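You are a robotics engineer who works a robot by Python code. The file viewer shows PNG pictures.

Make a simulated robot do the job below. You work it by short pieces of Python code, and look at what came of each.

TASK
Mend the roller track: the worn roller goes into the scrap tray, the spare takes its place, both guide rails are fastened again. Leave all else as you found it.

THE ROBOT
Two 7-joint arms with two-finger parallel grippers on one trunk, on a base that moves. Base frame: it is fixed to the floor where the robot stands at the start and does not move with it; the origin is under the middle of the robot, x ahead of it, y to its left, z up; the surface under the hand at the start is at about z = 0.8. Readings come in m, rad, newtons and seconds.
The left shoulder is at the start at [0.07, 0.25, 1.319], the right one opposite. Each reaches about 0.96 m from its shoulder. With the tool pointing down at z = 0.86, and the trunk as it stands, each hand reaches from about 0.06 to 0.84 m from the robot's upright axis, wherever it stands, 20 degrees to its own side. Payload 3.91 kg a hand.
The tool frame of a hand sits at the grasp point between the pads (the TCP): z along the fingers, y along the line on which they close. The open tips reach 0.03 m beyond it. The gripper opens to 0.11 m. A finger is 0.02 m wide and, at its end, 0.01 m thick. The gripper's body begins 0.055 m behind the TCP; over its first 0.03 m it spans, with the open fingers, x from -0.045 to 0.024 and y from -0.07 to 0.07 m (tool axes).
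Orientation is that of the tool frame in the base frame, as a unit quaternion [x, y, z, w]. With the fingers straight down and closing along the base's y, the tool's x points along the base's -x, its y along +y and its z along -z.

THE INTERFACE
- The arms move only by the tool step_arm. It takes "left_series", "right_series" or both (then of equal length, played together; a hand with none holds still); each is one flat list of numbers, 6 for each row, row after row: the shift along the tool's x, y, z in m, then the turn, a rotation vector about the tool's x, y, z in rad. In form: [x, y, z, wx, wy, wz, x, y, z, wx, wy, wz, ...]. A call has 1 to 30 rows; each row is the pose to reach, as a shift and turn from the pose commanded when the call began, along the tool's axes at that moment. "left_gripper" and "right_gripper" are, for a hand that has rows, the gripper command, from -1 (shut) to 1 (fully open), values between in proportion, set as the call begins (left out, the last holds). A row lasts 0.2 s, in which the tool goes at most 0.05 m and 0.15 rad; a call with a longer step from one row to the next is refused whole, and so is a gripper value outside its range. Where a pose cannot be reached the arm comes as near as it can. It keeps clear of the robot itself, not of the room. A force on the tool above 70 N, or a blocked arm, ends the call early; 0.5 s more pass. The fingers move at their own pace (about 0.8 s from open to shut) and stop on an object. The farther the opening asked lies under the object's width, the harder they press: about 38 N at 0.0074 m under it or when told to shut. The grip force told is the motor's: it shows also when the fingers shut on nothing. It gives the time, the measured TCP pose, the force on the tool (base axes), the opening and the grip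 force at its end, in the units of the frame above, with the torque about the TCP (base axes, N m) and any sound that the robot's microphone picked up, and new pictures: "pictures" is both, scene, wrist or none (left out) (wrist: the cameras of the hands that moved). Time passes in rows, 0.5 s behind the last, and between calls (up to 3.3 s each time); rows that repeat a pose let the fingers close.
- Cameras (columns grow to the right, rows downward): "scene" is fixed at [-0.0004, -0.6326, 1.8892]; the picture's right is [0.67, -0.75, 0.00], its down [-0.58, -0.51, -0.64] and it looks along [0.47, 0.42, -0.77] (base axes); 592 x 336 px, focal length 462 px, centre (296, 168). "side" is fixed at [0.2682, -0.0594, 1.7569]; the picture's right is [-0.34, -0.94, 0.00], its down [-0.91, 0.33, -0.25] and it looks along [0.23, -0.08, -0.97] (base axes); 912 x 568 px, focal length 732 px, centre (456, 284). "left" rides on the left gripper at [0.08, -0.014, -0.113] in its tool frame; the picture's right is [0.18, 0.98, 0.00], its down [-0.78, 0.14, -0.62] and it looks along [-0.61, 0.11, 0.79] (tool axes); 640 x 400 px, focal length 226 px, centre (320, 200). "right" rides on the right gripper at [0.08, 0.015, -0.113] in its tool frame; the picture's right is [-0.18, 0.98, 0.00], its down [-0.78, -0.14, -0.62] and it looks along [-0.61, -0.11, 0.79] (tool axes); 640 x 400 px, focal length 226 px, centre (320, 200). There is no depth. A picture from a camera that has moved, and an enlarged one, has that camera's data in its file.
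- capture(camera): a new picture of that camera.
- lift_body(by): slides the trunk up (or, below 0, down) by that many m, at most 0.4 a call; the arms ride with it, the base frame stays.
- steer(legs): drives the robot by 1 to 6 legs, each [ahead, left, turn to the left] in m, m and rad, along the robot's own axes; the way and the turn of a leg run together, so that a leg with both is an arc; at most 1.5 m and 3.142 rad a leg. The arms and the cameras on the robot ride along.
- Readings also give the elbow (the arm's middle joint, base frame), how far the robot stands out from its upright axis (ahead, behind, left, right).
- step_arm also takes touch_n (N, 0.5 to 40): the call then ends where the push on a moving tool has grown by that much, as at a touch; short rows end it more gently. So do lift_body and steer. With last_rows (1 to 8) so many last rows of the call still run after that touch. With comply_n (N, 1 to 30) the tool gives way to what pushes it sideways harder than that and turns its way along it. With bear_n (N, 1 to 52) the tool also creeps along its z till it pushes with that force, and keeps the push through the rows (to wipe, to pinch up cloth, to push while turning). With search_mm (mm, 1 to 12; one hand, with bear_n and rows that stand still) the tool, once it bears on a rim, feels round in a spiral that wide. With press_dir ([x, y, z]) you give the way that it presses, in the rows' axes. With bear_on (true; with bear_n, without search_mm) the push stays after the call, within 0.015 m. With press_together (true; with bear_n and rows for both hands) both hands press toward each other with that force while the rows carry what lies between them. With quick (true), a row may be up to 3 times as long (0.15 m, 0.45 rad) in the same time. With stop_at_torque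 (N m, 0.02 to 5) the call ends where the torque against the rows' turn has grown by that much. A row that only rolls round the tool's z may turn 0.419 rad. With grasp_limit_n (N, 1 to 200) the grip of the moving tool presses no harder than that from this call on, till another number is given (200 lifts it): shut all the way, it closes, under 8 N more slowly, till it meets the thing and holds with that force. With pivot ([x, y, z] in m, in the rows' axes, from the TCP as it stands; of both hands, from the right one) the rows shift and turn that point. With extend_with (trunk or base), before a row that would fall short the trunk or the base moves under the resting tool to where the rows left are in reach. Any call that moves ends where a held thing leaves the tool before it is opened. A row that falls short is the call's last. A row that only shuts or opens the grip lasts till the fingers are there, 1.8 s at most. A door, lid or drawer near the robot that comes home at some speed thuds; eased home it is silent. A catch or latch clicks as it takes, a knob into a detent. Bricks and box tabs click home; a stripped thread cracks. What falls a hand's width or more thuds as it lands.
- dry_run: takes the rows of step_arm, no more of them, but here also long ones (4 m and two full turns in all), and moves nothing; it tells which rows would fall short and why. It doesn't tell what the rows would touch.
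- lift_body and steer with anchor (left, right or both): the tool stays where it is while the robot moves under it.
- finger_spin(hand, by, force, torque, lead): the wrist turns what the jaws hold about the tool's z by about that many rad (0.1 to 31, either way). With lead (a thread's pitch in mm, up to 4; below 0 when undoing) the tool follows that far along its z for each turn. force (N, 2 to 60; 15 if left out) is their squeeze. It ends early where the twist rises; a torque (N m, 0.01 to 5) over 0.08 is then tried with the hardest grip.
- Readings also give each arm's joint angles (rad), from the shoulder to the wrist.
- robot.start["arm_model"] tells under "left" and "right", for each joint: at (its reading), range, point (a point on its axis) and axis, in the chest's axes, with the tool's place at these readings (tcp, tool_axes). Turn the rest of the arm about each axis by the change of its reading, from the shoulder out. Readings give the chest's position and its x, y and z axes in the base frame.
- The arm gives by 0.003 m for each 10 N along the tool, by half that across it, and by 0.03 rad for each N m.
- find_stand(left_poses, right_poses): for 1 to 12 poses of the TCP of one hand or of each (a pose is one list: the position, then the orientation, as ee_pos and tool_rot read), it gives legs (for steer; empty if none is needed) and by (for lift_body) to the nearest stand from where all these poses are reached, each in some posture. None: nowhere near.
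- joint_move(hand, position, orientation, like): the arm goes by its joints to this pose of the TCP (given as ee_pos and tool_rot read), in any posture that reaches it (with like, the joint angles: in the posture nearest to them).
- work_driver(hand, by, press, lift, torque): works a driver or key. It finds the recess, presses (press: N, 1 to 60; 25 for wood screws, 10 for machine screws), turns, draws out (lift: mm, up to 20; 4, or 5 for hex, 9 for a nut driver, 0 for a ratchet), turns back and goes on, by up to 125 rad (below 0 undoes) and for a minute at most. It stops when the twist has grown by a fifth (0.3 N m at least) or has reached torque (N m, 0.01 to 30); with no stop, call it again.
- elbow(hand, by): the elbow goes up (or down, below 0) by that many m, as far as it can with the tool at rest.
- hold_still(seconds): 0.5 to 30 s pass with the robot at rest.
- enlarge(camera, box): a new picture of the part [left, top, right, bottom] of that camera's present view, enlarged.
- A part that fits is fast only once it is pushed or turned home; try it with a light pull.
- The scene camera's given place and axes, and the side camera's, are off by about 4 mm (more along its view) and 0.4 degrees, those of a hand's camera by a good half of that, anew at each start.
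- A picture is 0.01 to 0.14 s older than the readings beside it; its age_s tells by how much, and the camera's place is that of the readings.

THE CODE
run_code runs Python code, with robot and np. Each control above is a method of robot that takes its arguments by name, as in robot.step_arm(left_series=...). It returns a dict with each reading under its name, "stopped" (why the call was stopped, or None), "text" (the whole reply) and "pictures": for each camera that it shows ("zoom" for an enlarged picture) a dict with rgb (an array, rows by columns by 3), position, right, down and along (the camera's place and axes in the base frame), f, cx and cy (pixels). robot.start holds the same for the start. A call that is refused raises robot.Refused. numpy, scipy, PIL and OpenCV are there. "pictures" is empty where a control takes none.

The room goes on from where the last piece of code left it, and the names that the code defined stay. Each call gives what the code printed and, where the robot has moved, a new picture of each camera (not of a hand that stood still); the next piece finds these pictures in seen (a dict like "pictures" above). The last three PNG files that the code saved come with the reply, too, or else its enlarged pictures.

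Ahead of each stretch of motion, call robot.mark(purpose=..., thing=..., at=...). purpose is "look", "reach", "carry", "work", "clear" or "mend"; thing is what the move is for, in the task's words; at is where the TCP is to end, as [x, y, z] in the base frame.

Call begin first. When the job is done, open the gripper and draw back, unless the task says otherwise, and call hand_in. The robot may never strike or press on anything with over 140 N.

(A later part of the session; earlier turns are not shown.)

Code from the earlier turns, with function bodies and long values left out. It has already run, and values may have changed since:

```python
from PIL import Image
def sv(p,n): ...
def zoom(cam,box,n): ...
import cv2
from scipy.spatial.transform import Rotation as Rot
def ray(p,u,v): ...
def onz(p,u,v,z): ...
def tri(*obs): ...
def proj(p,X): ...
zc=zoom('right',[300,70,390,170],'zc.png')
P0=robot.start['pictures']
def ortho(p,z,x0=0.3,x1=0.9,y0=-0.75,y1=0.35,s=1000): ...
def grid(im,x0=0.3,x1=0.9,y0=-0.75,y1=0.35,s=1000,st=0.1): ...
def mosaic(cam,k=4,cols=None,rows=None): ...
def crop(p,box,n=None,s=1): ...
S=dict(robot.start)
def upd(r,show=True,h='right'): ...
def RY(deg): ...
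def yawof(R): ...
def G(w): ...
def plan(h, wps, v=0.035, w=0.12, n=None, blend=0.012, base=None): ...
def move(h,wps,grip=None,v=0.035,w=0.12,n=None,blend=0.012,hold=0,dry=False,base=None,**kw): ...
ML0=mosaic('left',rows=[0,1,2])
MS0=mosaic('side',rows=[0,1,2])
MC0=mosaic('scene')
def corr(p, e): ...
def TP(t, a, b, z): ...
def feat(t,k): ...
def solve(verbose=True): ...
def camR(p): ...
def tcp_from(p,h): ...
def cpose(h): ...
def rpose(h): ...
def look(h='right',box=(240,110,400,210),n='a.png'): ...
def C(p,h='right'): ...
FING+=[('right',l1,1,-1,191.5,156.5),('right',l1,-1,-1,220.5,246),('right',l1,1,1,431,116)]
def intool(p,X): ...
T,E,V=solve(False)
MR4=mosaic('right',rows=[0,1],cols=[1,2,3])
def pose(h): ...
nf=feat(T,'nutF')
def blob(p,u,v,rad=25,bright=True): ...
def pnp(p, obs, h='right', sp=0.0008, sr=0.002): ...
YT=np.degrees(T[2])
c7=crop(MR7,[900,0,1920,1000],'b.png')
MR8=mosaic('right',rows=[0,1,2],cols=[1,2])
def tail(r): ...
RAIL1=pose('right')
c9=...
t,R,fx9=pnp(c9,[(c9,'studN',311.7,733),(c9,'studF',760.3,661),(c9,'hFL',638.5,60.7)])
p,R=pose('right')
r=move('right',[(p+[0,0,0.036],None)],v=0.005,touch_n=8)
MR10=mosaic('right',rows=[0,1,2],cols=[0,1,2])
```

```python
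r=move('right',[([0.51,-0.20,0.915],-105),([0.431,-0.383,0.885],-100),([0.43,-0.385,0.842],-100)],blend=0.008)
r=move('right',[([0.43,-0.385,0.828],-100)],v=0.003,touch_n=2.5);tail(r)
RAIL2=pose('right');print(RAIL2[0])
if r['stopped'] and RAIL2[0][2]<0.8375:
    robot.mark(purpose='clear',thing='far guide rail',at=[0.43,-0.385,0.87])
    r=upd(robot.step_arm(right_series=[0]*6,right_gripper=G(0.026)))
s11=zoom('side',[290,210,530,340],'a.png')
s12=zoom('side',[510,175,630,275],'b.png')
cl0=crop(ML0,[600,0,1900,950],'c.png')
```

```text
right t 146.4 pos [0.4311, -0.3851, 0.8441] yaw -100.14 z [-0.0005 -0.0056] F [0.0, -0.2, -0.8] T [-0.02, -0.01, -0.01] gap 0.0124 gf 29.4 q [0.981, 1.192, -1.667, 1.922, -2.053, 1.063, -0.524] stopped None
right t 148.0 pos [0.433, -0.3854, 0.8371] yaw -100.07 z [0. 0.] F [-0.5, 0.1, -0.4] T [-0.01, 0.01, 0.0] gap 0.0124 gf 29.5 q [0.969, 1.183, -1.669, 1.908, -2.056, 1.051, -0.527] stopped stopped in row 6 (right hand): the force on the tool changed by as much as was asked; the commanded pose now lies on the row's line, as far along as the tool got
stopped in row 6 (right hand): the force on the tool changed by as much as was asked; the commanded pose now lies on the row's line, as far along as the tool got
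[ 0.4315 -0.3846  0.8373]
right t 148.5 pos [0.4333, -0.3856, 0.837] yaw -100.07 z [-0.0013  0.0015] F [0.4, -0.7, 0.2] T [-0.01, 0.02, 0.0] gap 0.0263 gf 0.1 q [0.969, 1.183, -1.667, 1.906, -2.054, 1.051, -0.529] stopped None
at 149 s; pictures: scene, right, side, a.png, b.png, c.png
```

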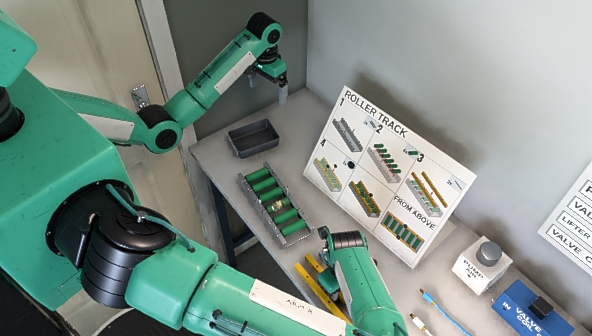

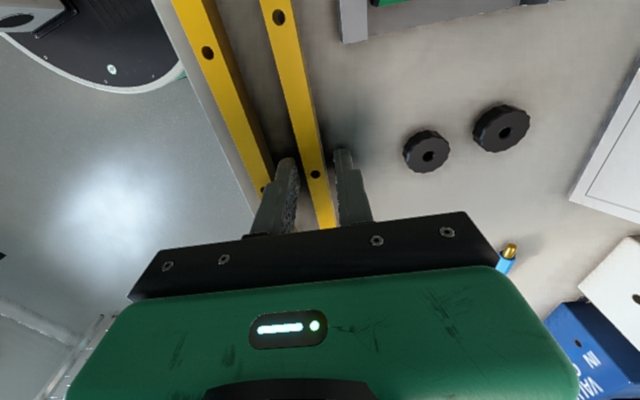

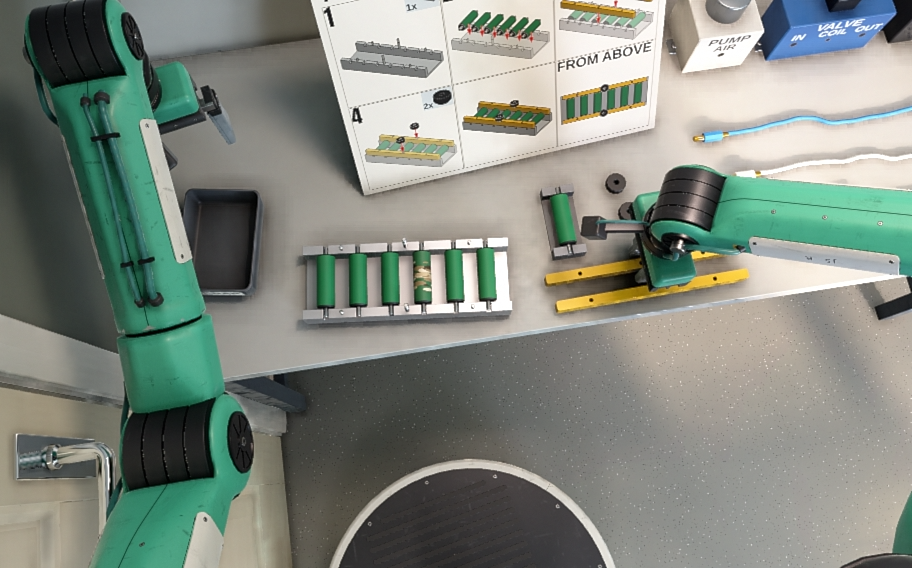

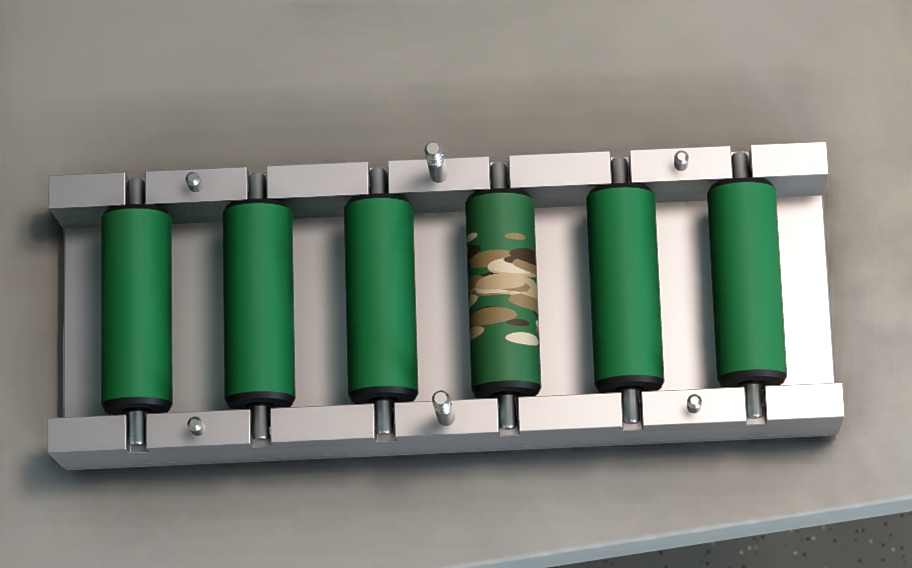

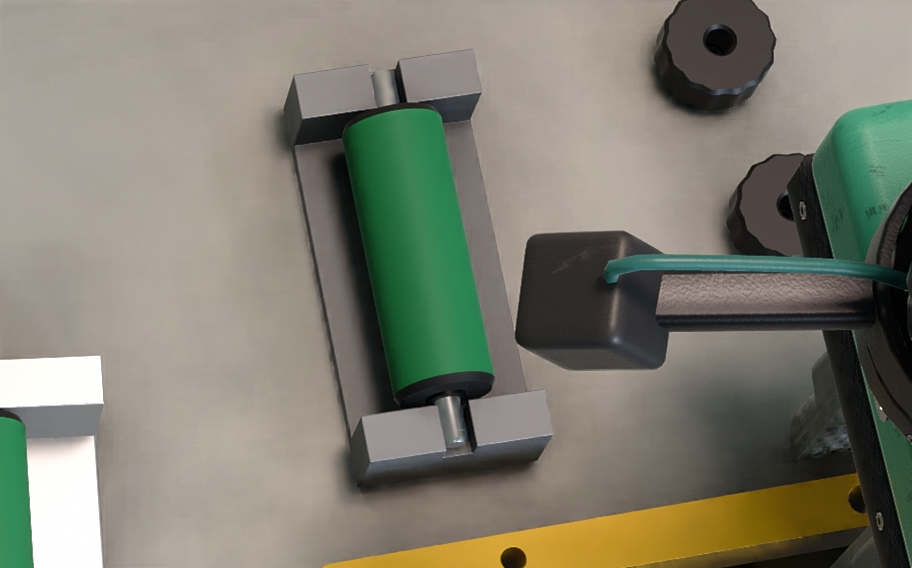

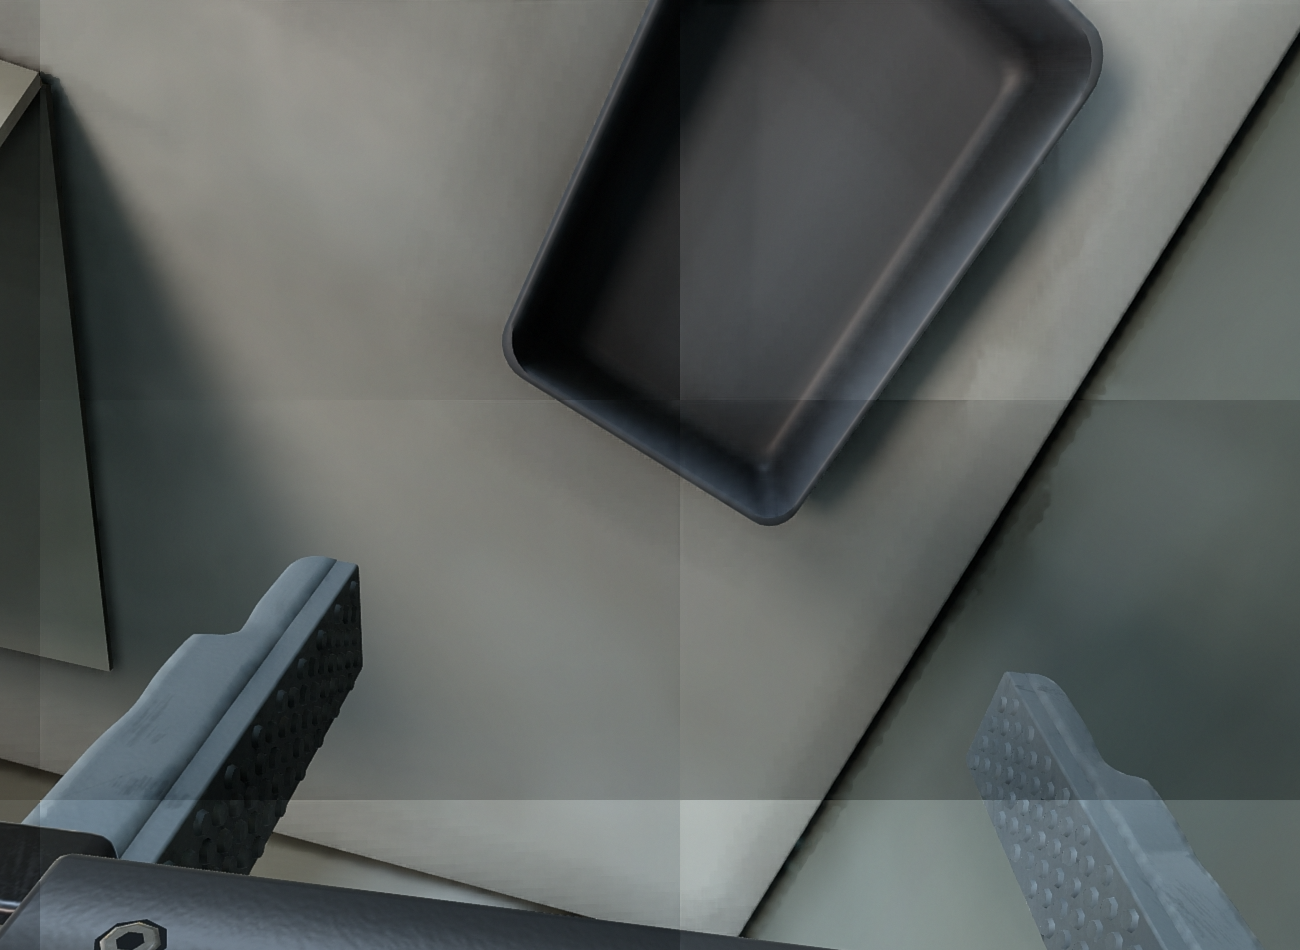

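```python
def ab(X):
    d=np.array(X)[:2]-T[:2];ca,sa=np.cos(T[2]),np.sin(T[2]);return np.array([-sa*d[0]+ca*d[1],ca*d[0]+sa*d[1],X[2]])
q=C(s11,'side')
for n,uv,z in(('axF',(499.5,162),.836),('axN',(509.5,426),.836),('L',(468.5,290),.833),('R',(538,290),.833),('nbL',(415.5,293),.833),('nbR',(591.5,287),.833),('sF',(433,148.5),T[3]+T[7]),('sN',(441.5,398),T[3]+T[7]),('slotNl',(498.5,405),.8372),('slotNr',(519.5,405),.8372),('slotFl',(489,170),.8372),('slotFr',(510.5,170),.8372),('wallF',(560,183),.8372),('wallN',(570,394),.8372)):
    print(n,ab(onz(q,*uv,z)))
print('pinNL',ab(tri((q,194.5,424),(fx9(c9),91.5,194))[0]))
a=C(s12,'side');b=C(zc)
print('cradle',tri((a,369,461),(b,375,103)),tri((a,553,434),(b,241,101)),tri((a,294,74),(b,347,367)),tri((a,473,49),(b,236,367)))
print('axle',tri((a,457,443),(b,308,106)),tri((a,384,71),(b,291.5,360)))
st=zoom('side',[160,175,280,310],'a.png')
c4=crop(MR4,[1400,0,2200,700],'b.png')
FING+=[('left',cl0,1,-1,358,565),('left',cl0,-1,-1,363,666),('left',cl0,1,1,1006,672),('left',cl0,-1,1,967,762)]
T_,E_,V=solve(False);E['left']=E_['left'];print(E_)
```

```text
axF [-0.0216  0.0464  0.836 ]
axN [-0.0215 -0.0471  0.836 ]
L [-0.0092  0.0019  0.833 ]
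R [-0.033   0.0007  0.833 ]
nbL [0.009  0.0017 0.833 ]
nbR [-0.0514  0.0009  0.833 ]
sF [-0.0004  0.0433  0.8643]
sN [-0.0005 -0.0427  0.8643]
slotNl [-0.0181 -0.0399  0.8372]
slotNr [-0.0252 -0.0403  0.8372]
slotFl [-0.0179  0.0433  0.8372]
slotFr [-0.0254  0.043   0.8372]
wallF [-0.0423  0.0374  0.8372]
wallN [-0.0425 -0.0373  0.8372]
pinNL [ 0.084  -0.0429  0.8432]
cradle (array([ 0.478 , -0.2791,  0.823 ]), [0.0001, 0.0001]) (array([ 0.4694, -0.3221,  0.8231]), [0.0001, 0.0001]) (array([ 0.5732, -0.2976,  0.8238]), [0.0004, 0.0004]) (array([ 0.5644, -0.3402,  0.8249]), [0.0001, 0.0001])
axle (array([ 0.4755, -0.3007,  0.8209]), [0.0, 0.0]) (array([ 0.5672, -0.3187,  0.822 ]), [0.0004, 0.0004])
{'side': array([ 0.0015,  0.0018, -0.0007, -0.0005,  0.0021, -0.0018]), 'scene': array([-0.0005,  0.0002,  0.0005, -0.0024, -0.0041, -0.0044]), 'right': array([ 0.0032, -0.0002,  0.0017, -0.0041, -0.0042,  0.001 ]), 'left': array([-0.0007, -0.0003,  0.0034,  0.0009, -0.0009, -0.0019])}
at 149 s; pictures: a.png, b.png
```

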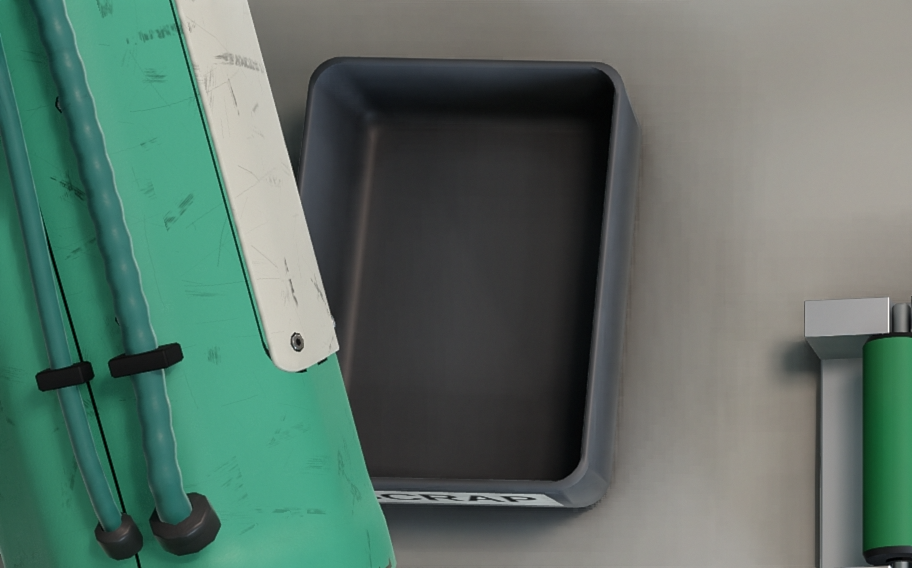

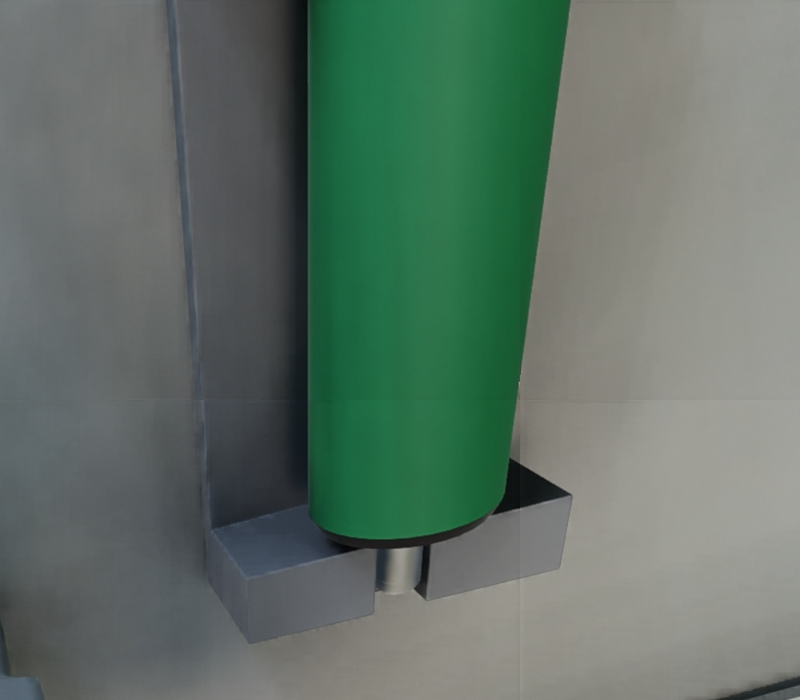

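```python
a=C(st,'side');b=C(cl0,'left')
k1=tri((a,318,63),(b,778,524));k2=tri((a,615,68),(b,504,355));print(k1,k2)
zr=(k1[0][2]+k2[0][2])/2;k3=onz(a,580,480,zr);k4=onz(b,1101,45,zr);print(k3,k4)
TRAY=(k1[0]+k2[0]+k3+k4)/4;d=k2[0]-k3+k1[0]-k4;YTR=np.degrees(np.arctan2(d[1],d[0]));print(TRAY,YTR)
W=TP(T,-0.021,0,0.855);print(W)
wp=[(W+[0.01,0.012,0.075],YT+1),(W+[0,0,0.035],YT)]
move('left',wp+[(W,YT)],dry=True)
robot.mark(purpose='reach',thing='worn roller',at=list(W))
r=move('left',wp,grip=0.031,blend=0.01)
ML1=mosaic('left',rows=[0,1,2]);d1=crop(ML1,[600,200,1900,1000],'b.png')
T[8]=0.8432-T[3]
for k in('studN','studF','pinNL','pinNR','pinFL','pinFR'): print(k,proj(C(d1,'left'),feat(T,k)))
```

```text
(array([0.7255, 0.1511, 0.8417]), [0.0006, 0.0006]) (array([0.6921, 0.0635, 0.8418]), [0.0004, 0.0004])
[0.5662 0.1111 0.8418] [0.6003 0.1968 0.8418]
[0.646  0.1306 0.8418] -20.394594127997
[ 0.5073 -0.1035  0.855 ]
13 every row is in reach
left t 149.6 pos [0.7039, 0.113, 1.0065] yaw -0.00 z [-0.002  0.004] F [-1.0, -0.9, 0.2] T [-0.02, 0.0, 0.0] gap 0.1101 gf 0.0 q [0.801, -0.112, -0.206, 1.211, 0.079, -2.016, 0.257] stopped stopped in row 1 (left hand): the arm was blocked (forearm on something outside); the commanded pose is now the measured one
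studN [ -744.0534 -2462.2695]
studF [-515.962  -991.8935]
pinNL [  230.3778 -1372.5777]
pinNR [-1703.828  -3217.4596]
pinFL [ 145.3746 -532.7836]
pinFR [-1111.0925 -1388.583 ]
at 150 s; pictures: scene, side, b.png
```

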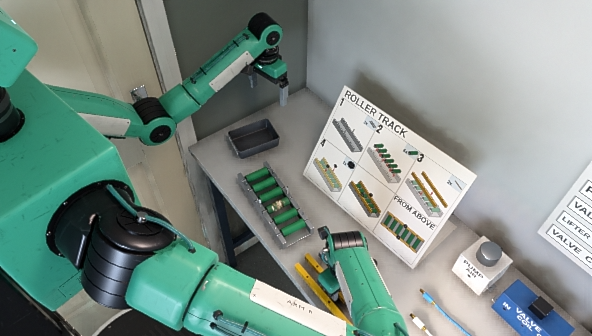

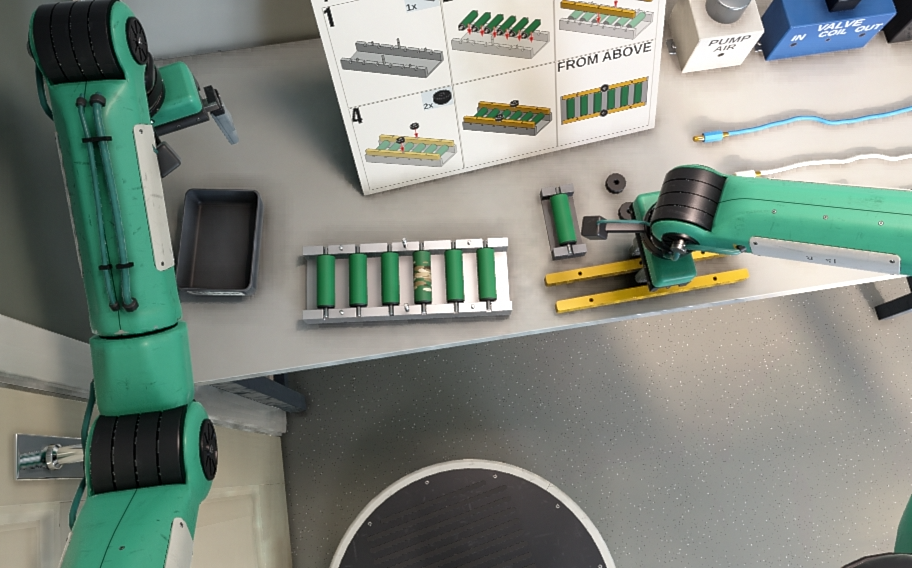

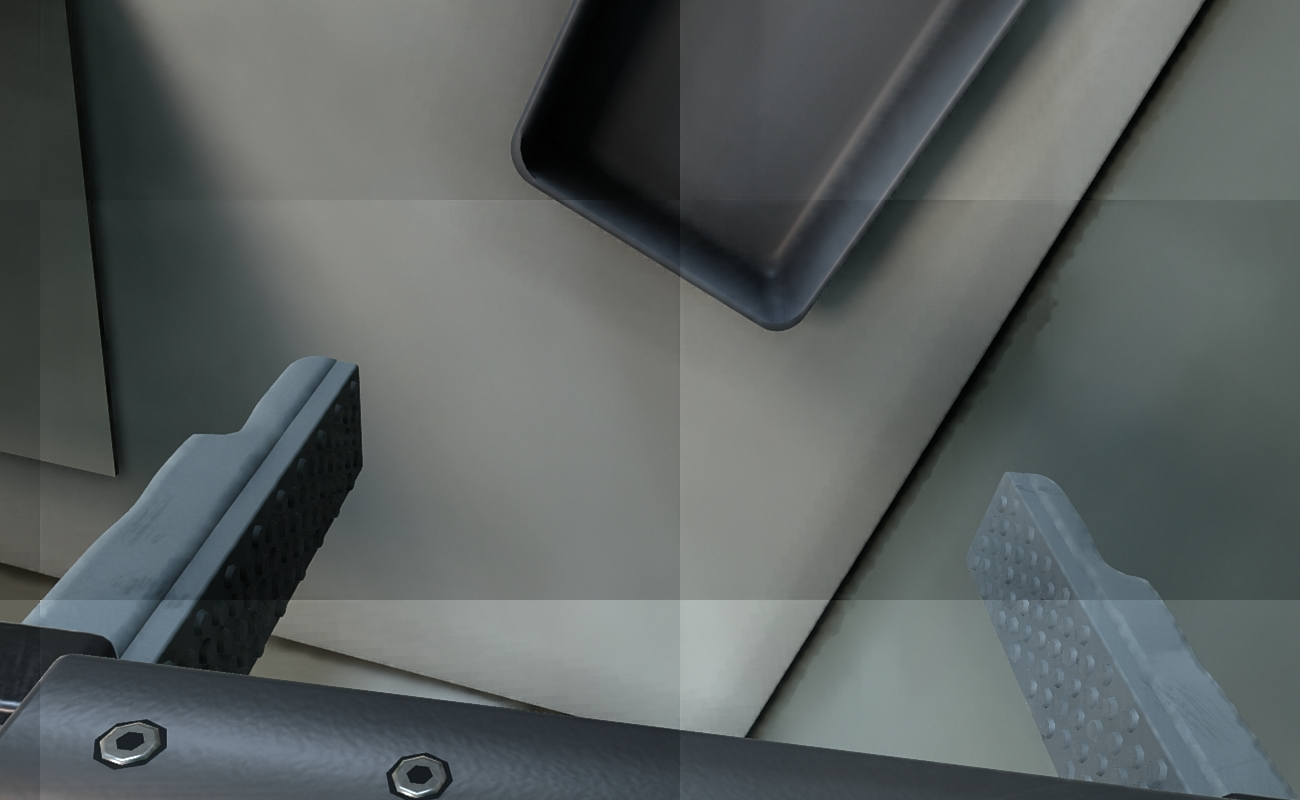

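```python
print(r['text'])
h1=zoom('side',[0,380,300,568],'a.png')
h2=zoom('scene',[90,60,230,160],'b.png')
A=crop(MC0,[400,280,800,620],None,1.5);B=crop(P0['side'],[0,400,200,568],None,3.04)
im=Image.new('RGB',(1210,512));im.paste(Image.fromarray(A['rgb']),(0,0));im.paste(Image.fromarray(B['rgb']),(600,0));im.save('c.png')
```

```text
clock: 149.6
left_ee_pos: [0.7039, 0.113, 1.0065]
left_tool_rot: [0.0, 1.0, 0.002, -0.001]
left_contact_force: [-1.0, -0.9, 0.2]
left_ft_torque: [-0.02, 0.0, 0.0]
left_finger_gap: 0.1101
left_grasp_force: 0.0
left_joint angles: [0.801, -0.112, -0.206, 1.211, 0.079, -2.016, 0.257]
left_elbow: [0.3714, 0.2002, 1.0583]
right_ee_pos: [0.4299, -0.3852, 0.8368]
right_tool_rot: [0.766, 0.642, 0.0, -0.001]
right_contact_force: [-0.7, -0.3, -0.1]
right_ft_torque: [0.0, -0.01, -0.04]
right_finger_gap: 0.0263
right_grasp_force: 0.1
right_joint angles: [0.969, 1.182, -1.667, 1.906, -2.054, 1.051, -0.527]
right_elbow: [0.2099, -0.6131, 1.2221]
left joints allow a turn about the tool's z of: [3.665, -1.396]
the left forearm leant on something, up to 21 N
trunk travel left (down, up): [-0.755, 0.185]
robot x, y, heading: [0.0027, 0.0044, 0.003]
stands out: [0.756, 0.29, 0.312, 0.691]
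chest position: [0.0049, -0.0036, 1.3197]
chest axes: [[1.0, 0.0, -0.0036], [0.0, 1.0, 0.0026], [0.0036, -0.0026, 1.0]]
stops so far: 1
stopped in row 1 (left hand): the arm was blocked (forearm on something outside); the commanded pose is now the measured one
at 150 s; pictures: a.png, b.png, c.png
```

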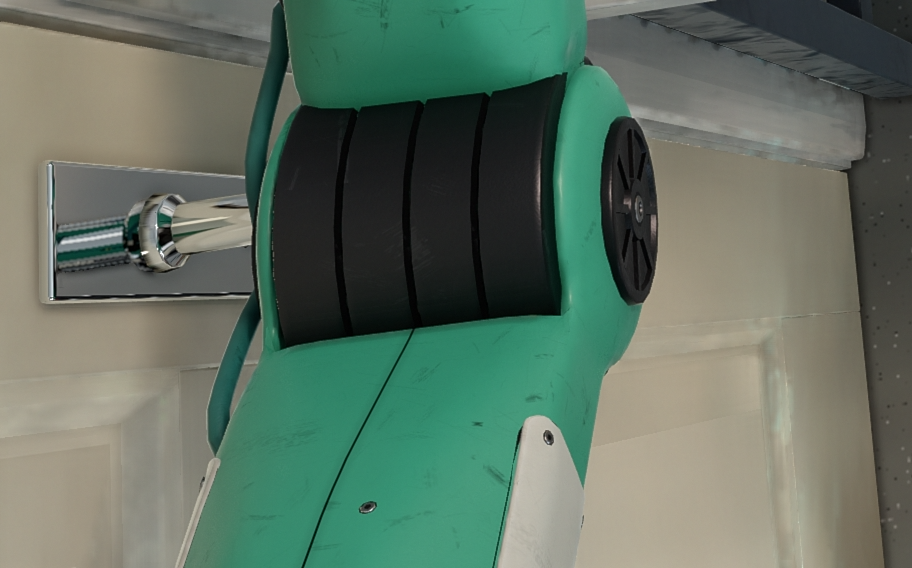

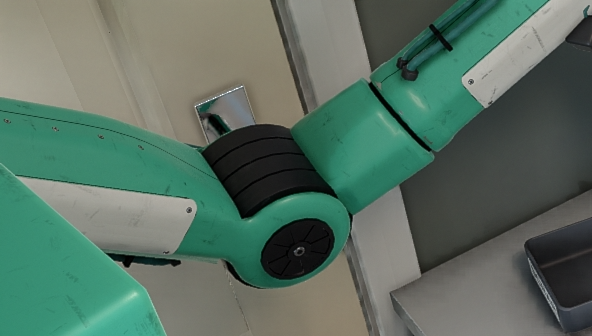

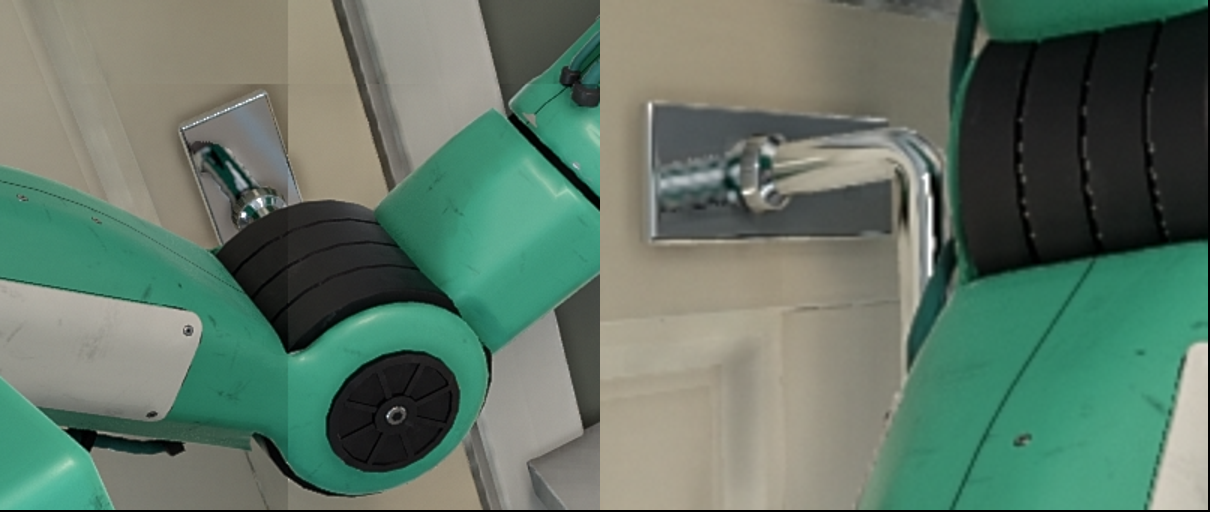

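```python
def fk(h,q):
    m=robot.start['arm_model'][h];pts=np.array(m['point']+[m['tcp']]);ax=np.array(m['axis']);R=Rot.from_matrix(np.array(m['tool_axes']).T)
    for i in range(7):
        D=Rot.from_rotvec(ax[i]/np.linalg.norm(ax[i])*(q[i]-m['at'][i]))
        pts[i+1:]=pts[i]+D.apply(pts[i+1:]-pts[i]);
        if i<6: ax[i+1:]=D.apply(ax[i+1:])
        R=D*R
    A=np.array(S['chest axes']).T
    return np.array(S['chest position'])+pts@A.T,Rot.from_matrix(A)*R
q0=np.array(S['left_joint angles']);P,R=fk('left',q0);print(P[[3,5,7]],R.as_quat())
print('handle base',tri((C(B,'side'),160,172),(C(A,'scene'),257,207)),'plate',tri((C(B,'side'),47,102),(C(A,'scene'),265,90)))
q1=np.array([0.95,-0.24,-0.2,1.62,0.08,-1.95,0.26])
for s in np.linspace(0,1,6):
    P,R=fk('left',q0+s*(q1-q0));print(P[3],P[5],P[7],R.as_matrix()[:,2])
for z in(0.9,0.84):
    move('right',[([0.43,-0.385,0.9],None),([0.64,0.126,0.9],YTR),([0.64,0.126,z],YTR)],dry=True)
```

```text
[[0.3687 0.1999 1.0581]
 [0.7005 0.1142 1.1989]
 [0.7003 0.1144 1.0088]] [ 0.0001  1.      0.0005 -0.0007]
handle base (array([0.4102, 0.3037, 1.0233]), [0.0003, 0.0003]) plate (array([0.431 , 0.3031, 1.0792]), [0.0007, 0.0007])
[0.3687 0.1999 1.0581] [0.7005 0.1142 1.1989] [0.7003 0.1144 1.0088] [-0.0015  0.001  -1.    ]
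[0.3754 0.1898 1.068 ] [0.6877 0.1025 1.2472] [0.7105 0.0947 1.0587] [ 0.1195 -0.0411 -0.992 ]
[0.3815 0.1797 1.0783] [0.6704 0.0929 1.2935] [0.7155 0.0766 1.1096] [ 0.2371 -0.0862 -0.9676]
[0.3871 0.1696 1.0889] [0.6489 0.0856 1.3373] [0.7153 0.0603 1.1611] [ 0.3494 -0.1335 -0.9274]
[0.3922 0.1596 1.0997] [0.6236 0.0804 1.378 ] [0.71   0.0459 1.2123] [ 0.4544 -0.1822 -0.872 ]
[0.3967 0.1497 1.1108] [0.595  0.0774 1.4153] [0.6996 0.0335 1.2629] [ 0.5502 -0.2313 -0.8023]
20 right hand would fall short: row 17, 18, 19, 20 (row 17: the arm would meet the other arm; short by 0.013 m and 0.035 rad; the last pose is in reach with the trunk moved by 0.05 m; with extend_with the robot looks for a place from which the rows are in reach)
22 right hand would fall short: row 17, 18, 19, 20, 21, 22 (row 17: the arm would meet the other arm; short by 0.006 m and 0.017 rad; another posture of the arm reaches the last pose; with extend_with the robot looks for a place from which the rows are in reach)
at 150 s; pictures: scene, side
```

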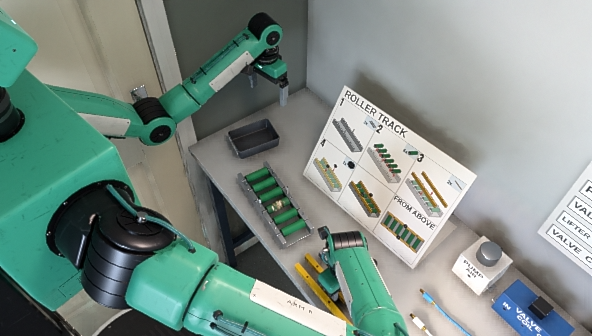

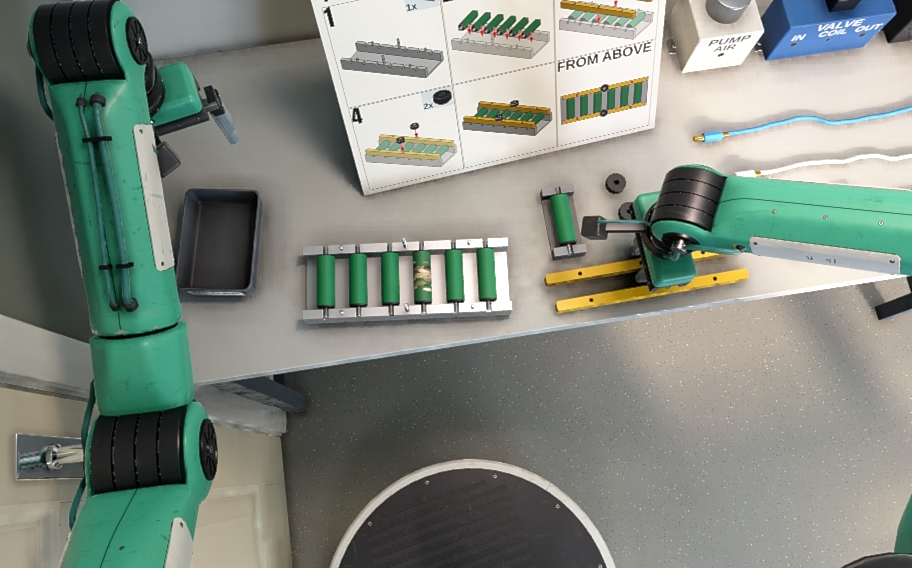

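```python
q1=np.array([0.97,-0.22,-0.07,1.62,-0.02,-1.95,0.2])
for s in np.linspace(0,1,5):
    P,R=fk('left',q0+s*(q1-q0));print(P[3],P[5],P[7],R.as_matrix()[:,2])
robot.mark(purpose='mend',thing='left arm, off the door handle and clear of the scrap tray',at=[float(x) for x in P[7]])
r=upd(robot.joint_move(hand='left',position=[float(x) for x in P[7]],orientation=[float(x) for x in R.as_quat()],like=[float(x) for x in q1]),h='left');print(r['text'])
for z in(0.9,0.84):
    move('right',[([0.43,-0.385,0.9],None),([0.64,0.126,0.9],YTR),([0.64,0.126,z],YTR)],dry=True)
h1=zoom('side',[0,380,300,568],'a.png')
```

```text
[0.3687 0.1999 1.0581] [0.7005 0.1142 1.1989] [0.7003 0.1144 1.0088] [-0.0015  0.001  -1.    ]
[0.3786 0.1899 1.0719] [0.6874 0.1142 1.2622] [0.7173 0.1053 1.0747] [ 0.157  -0.0467 -0.9865]
[0.3876 0.1799 1.0863] [0.6672 0.1177 1.3214] [0.7262 0.1004 1.1416] [ 0.3105 -0.0917 -0.9461]
[0.3958 0.1699 1.1011] [0.6406 0.1245 1.3754] [0.7271 0.0995 1.2081] [ 0.455  -0.1319 -0.8807]
[0.403  0.16   1.1163] [0.6086 0.134  1.4234] [0.7202 0.1026 1.2728] [ 0.5869 -0.1653 -0.7926]
left t 151.3 pos [0.7073, 0.1065, 1.0161] yaw -0.46 z [ 0.028  -0.0081] F [-0.2, -0.1, 0.0] T [0.01, 0.02, -0.01] gap 0.1101 gf 0.1 q [0.803, -0.134, -0.195, 1.223, 0.054, -2.002, 0.246] stopped stopped (left hand): the arm was blocked (forearm on something outside); the commanded pose is now the measured one
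clock: 151.3
left_ee_pos: [0.7073, 0.1065, 1.0161]
left_tool_rot: [0.004, 1.0, -0.004, 0.014]
left_contact_force: [-0.2, -0.1, 0.0]
left_ft_torque: [0.01, 0.02, -0.01]
left_finger_gap: 0.1101
left_grasp_force: 0.1
left_joint angles: [0.803, -0.134, -0.195, 1.223, 0.054, -2.002, 0.246]
left_elbow: [0.3677, 0.195, 1.0598]
right_ee_pos: [0.4311, -0.3848, 0.8368]
right_tool_rot: [0.766, 0.642, -0.001, 0.0]
right_contact_force: [-0.1, -0.9, 0.1]
right_ft_torque: [0.0, 0.03, -0.01]
right_finger_gap: 0.0263
right_grasp_force: 0.1
right_joint angles: [0.965, 1.182, -1.669, 1.902, -2.056, 1.047, -0.527]
right_elbow: [0.2117, -0.6096, 1.2211]
the left forearm leant on something, up to 94 N
trunk travel left (down, up): [-0.756, 0.184]
robot x, y, heading: [-0.0008, 0.0028, -0.001]
stands out: [0.754, 0.29, 0.315, 0.689]
chest position: [0.004, 0.0003, 1.3201]
chest axes: [[1.0, 0.0012, -0.0037], [-0.0012, 1.0, 0.0016], [0.0037, -0.0016, 1.0]]
heard: thud
hardest press of base, trunk or arm so far: 88 N
stops so far: 2
stopped (left hand): the arm was blocked (forearm on something outside); the commanded pose is now the measured one
20 right hand would fall short: row 17, 18, 19, 20 (row 17: the arm would meet the other arm; short by 0.015 m and 0.035 rad; the last pose is in reach with the trunk moved by 0.05 m; with extend_with the robot looks for a place from which the rows are in reach)
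22 right hand would fall short: row 17, 18, 19, 20, 21, 22 (row 17: the arm would meet the other arm; short by 0.008 m and 0.017 rad; another posture of the arm reaches the last pose; with extend_with the robot looks for a place from which the rows are in reach)
at 151 s; hardest press of base, trunk or arm so far: 88 N; pictures: scene, left, side, a.png
```

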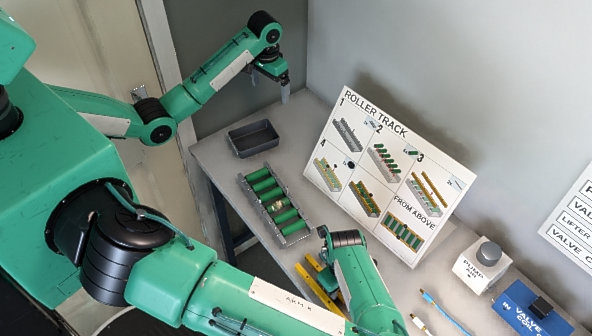

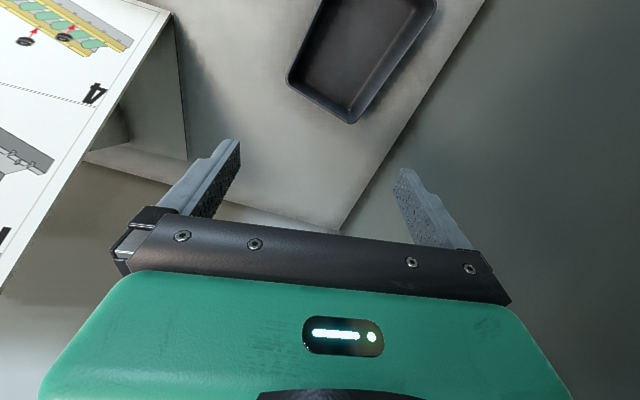

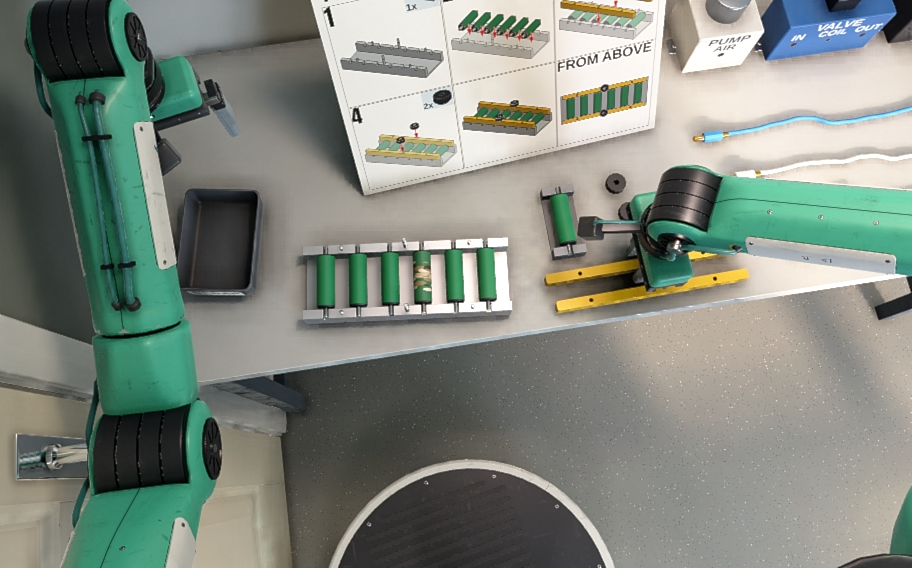

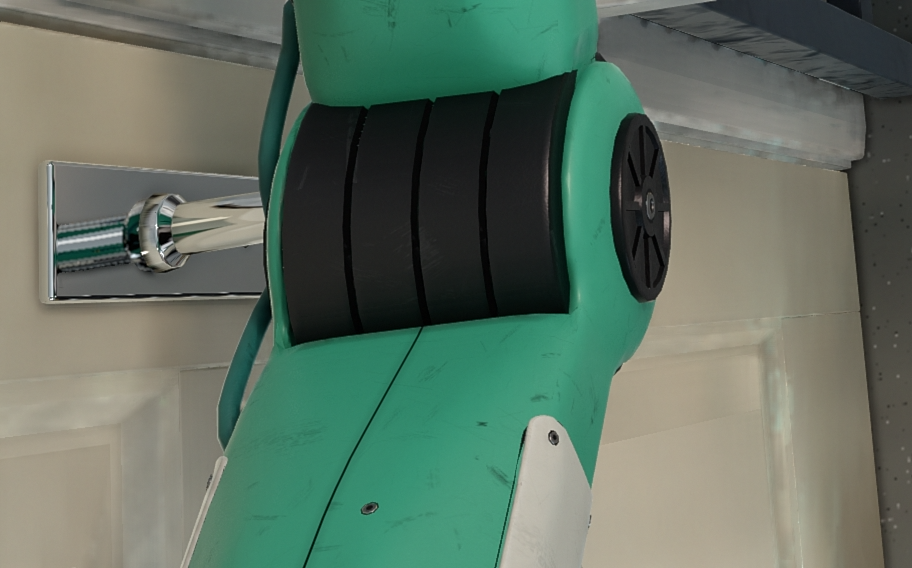

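```python
for h in('left','right'):
    P,R=fk(h,S[h+'_joint angles']);print(h,P[3],P[7],cpose(h)[0],yawof(cpose(h)[1]))
pr=robot.capture(camera='right')['pictures']['right'];sv(pr,'a.png')
s13=zoom('side',[510,175,630,275],'b.png')
h3=zoom('side',[10,400,150,540],'x.png');h4=zoom('scene',[115,75,195,155],'y.png')
im=Image.new('RGB',(912+592,568));im.paste(Image.fromarray(h3['rgb']),(0,0));im.paste(Image.fromarray(h4['rgb']),(912,0));
sv(pr,'a.png');sv(s13,'b.png');im.save('c.png')
```

```text
left [0.3673 0.1955 1.0597] [0.7024 0.1097 1.0168] [0.7082 0.1069 1.0146] -0.5289185042870272
right [ 0.2084 -0.6101  1.222 ] [ 0.4267 -0.3821  0.8383] [ 0.4308 -0.3841  0.8358] -100.07716915500005
at 151 s; hardest press of base, trunk or arm so far: 88 N; pictures: a.png, b.png, c.png
```

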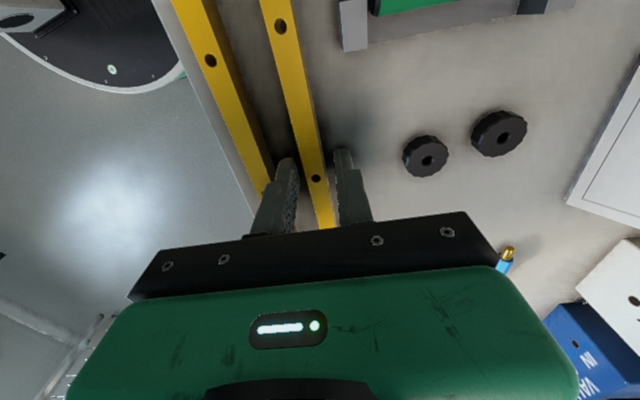

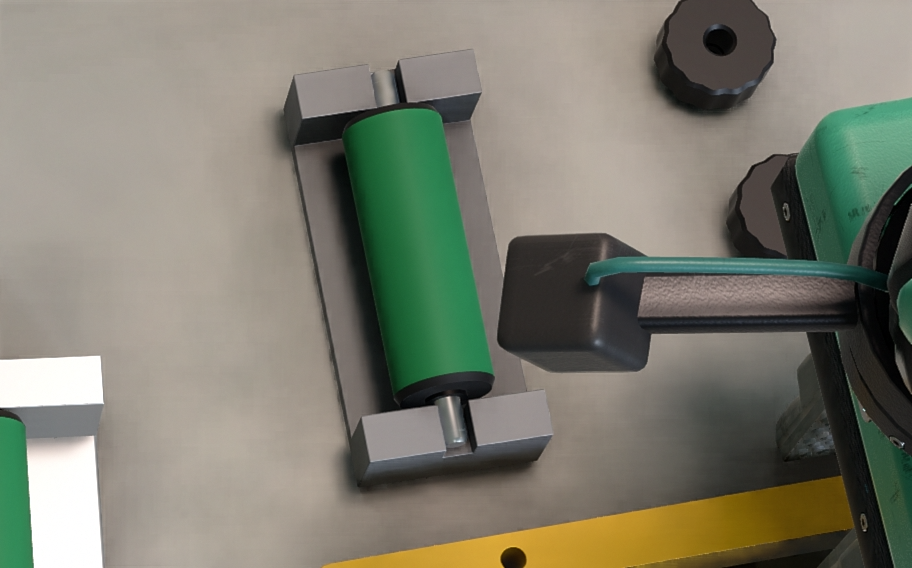

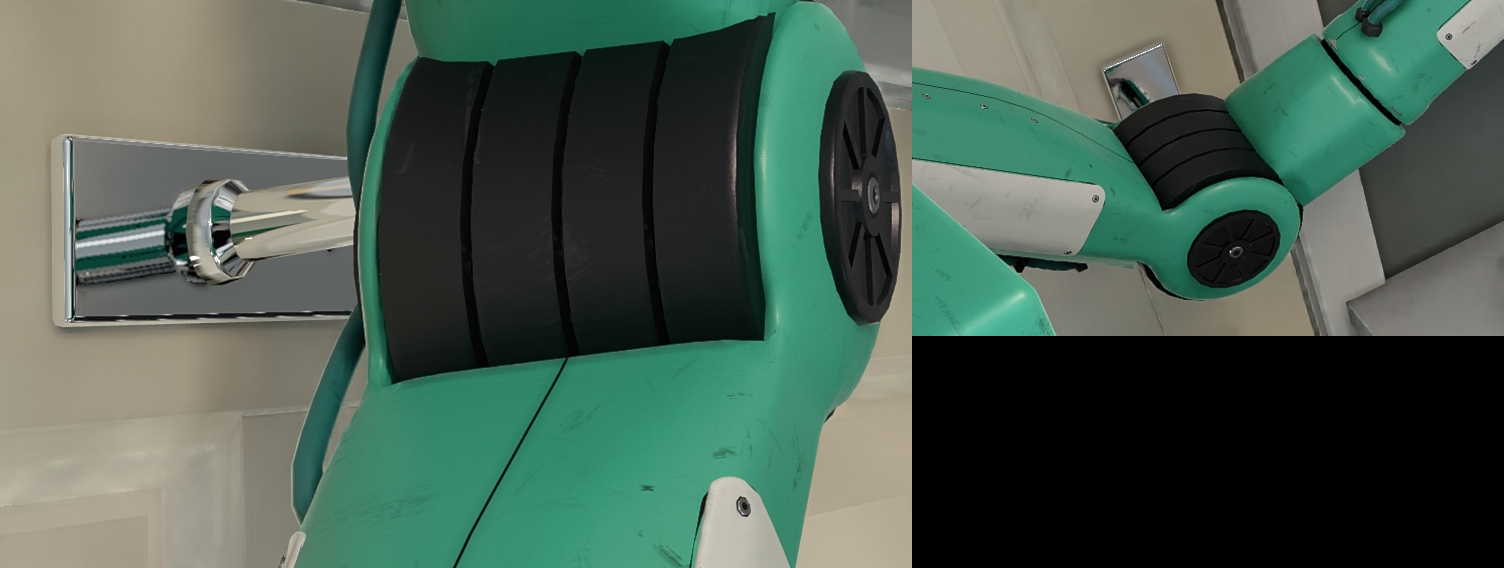

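```python
MS2=mosaic('side');
MSa=MS0
def shift(a,b,box):
    l,t,r_,b_=box
    A=cv2.cvtColor(a[t:b_,l:r_],cv2.COLOR_RGB2GRAY).astype(np.float32);B=cv2.cvtColor(b[t:b_,l:r_],cv2.COLOR_RGB2GRAY).astype(np.float32)
    M=np.eye(2,3,dtype=np.float32)
    cc,M=cv2.findTransformECC(A,B,M,cv2.MOTION_TRANSLATION,(3,200,1e-6),None,3);return M[:,2],cc
now=robot.capture(camera='side')['pictures']['side']
for box in([340,480,420,560],[410,450,520,500],[530,480,620,565],[180,185,270,215]):
    print(box,shift(P0['side']['rgb'],now['rgb'],box))
im=Image.new('RGB',(1200,960));im.paste(Image.fromarray(crop(P0['side'],[320,448,620,568],None,4)['rgb']),(0,0));im.paste(Image.fromarray(crop(now,[320,448,620,568],None,4)['rgb']),(0,480));im.save('a.png')
ML2=mosaic('left',rows=[0,1,2]);d2=crop(ML2,[600,0,1900,950],'b.png')
print(proj(C(d2,'left'),k1[0]),proj(C(d2,'left'),k2[0]),proj(C(d1,'left'),k1[0]),proj(C(d1,'left'),k2[0]),proj(C(cl0,'left'),k1[0]),proj(C(cl0,'left'),k2[0]))
```

```text
[340, 480, 420, 560] (array([-0.6313,  0.3207], dtype=float32), 0.9969773641623432)
[410, 450, 520, 500] (array([-0.5682,  0.2884], dtype=float32), 0.9925383682930148)
[530, 480, 620, 565] (array([-0.4879,  0.3144], dtype=float32), 0.9912898306486997)
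[180, 185, 270, 215] (array([ 0.0228, -0.0426], dtype=float32), 0.9974429819660302)
[818.8553 496.8501] [549.2162 328.3274] [790.2931 334.4451] [516.3686 165.8905] [779.8084 523.6986] [504.9784 353.9568]
at 151 s; hardest press of base, trunk or arm so far: 88 N; pictures: a.png, b.png
```

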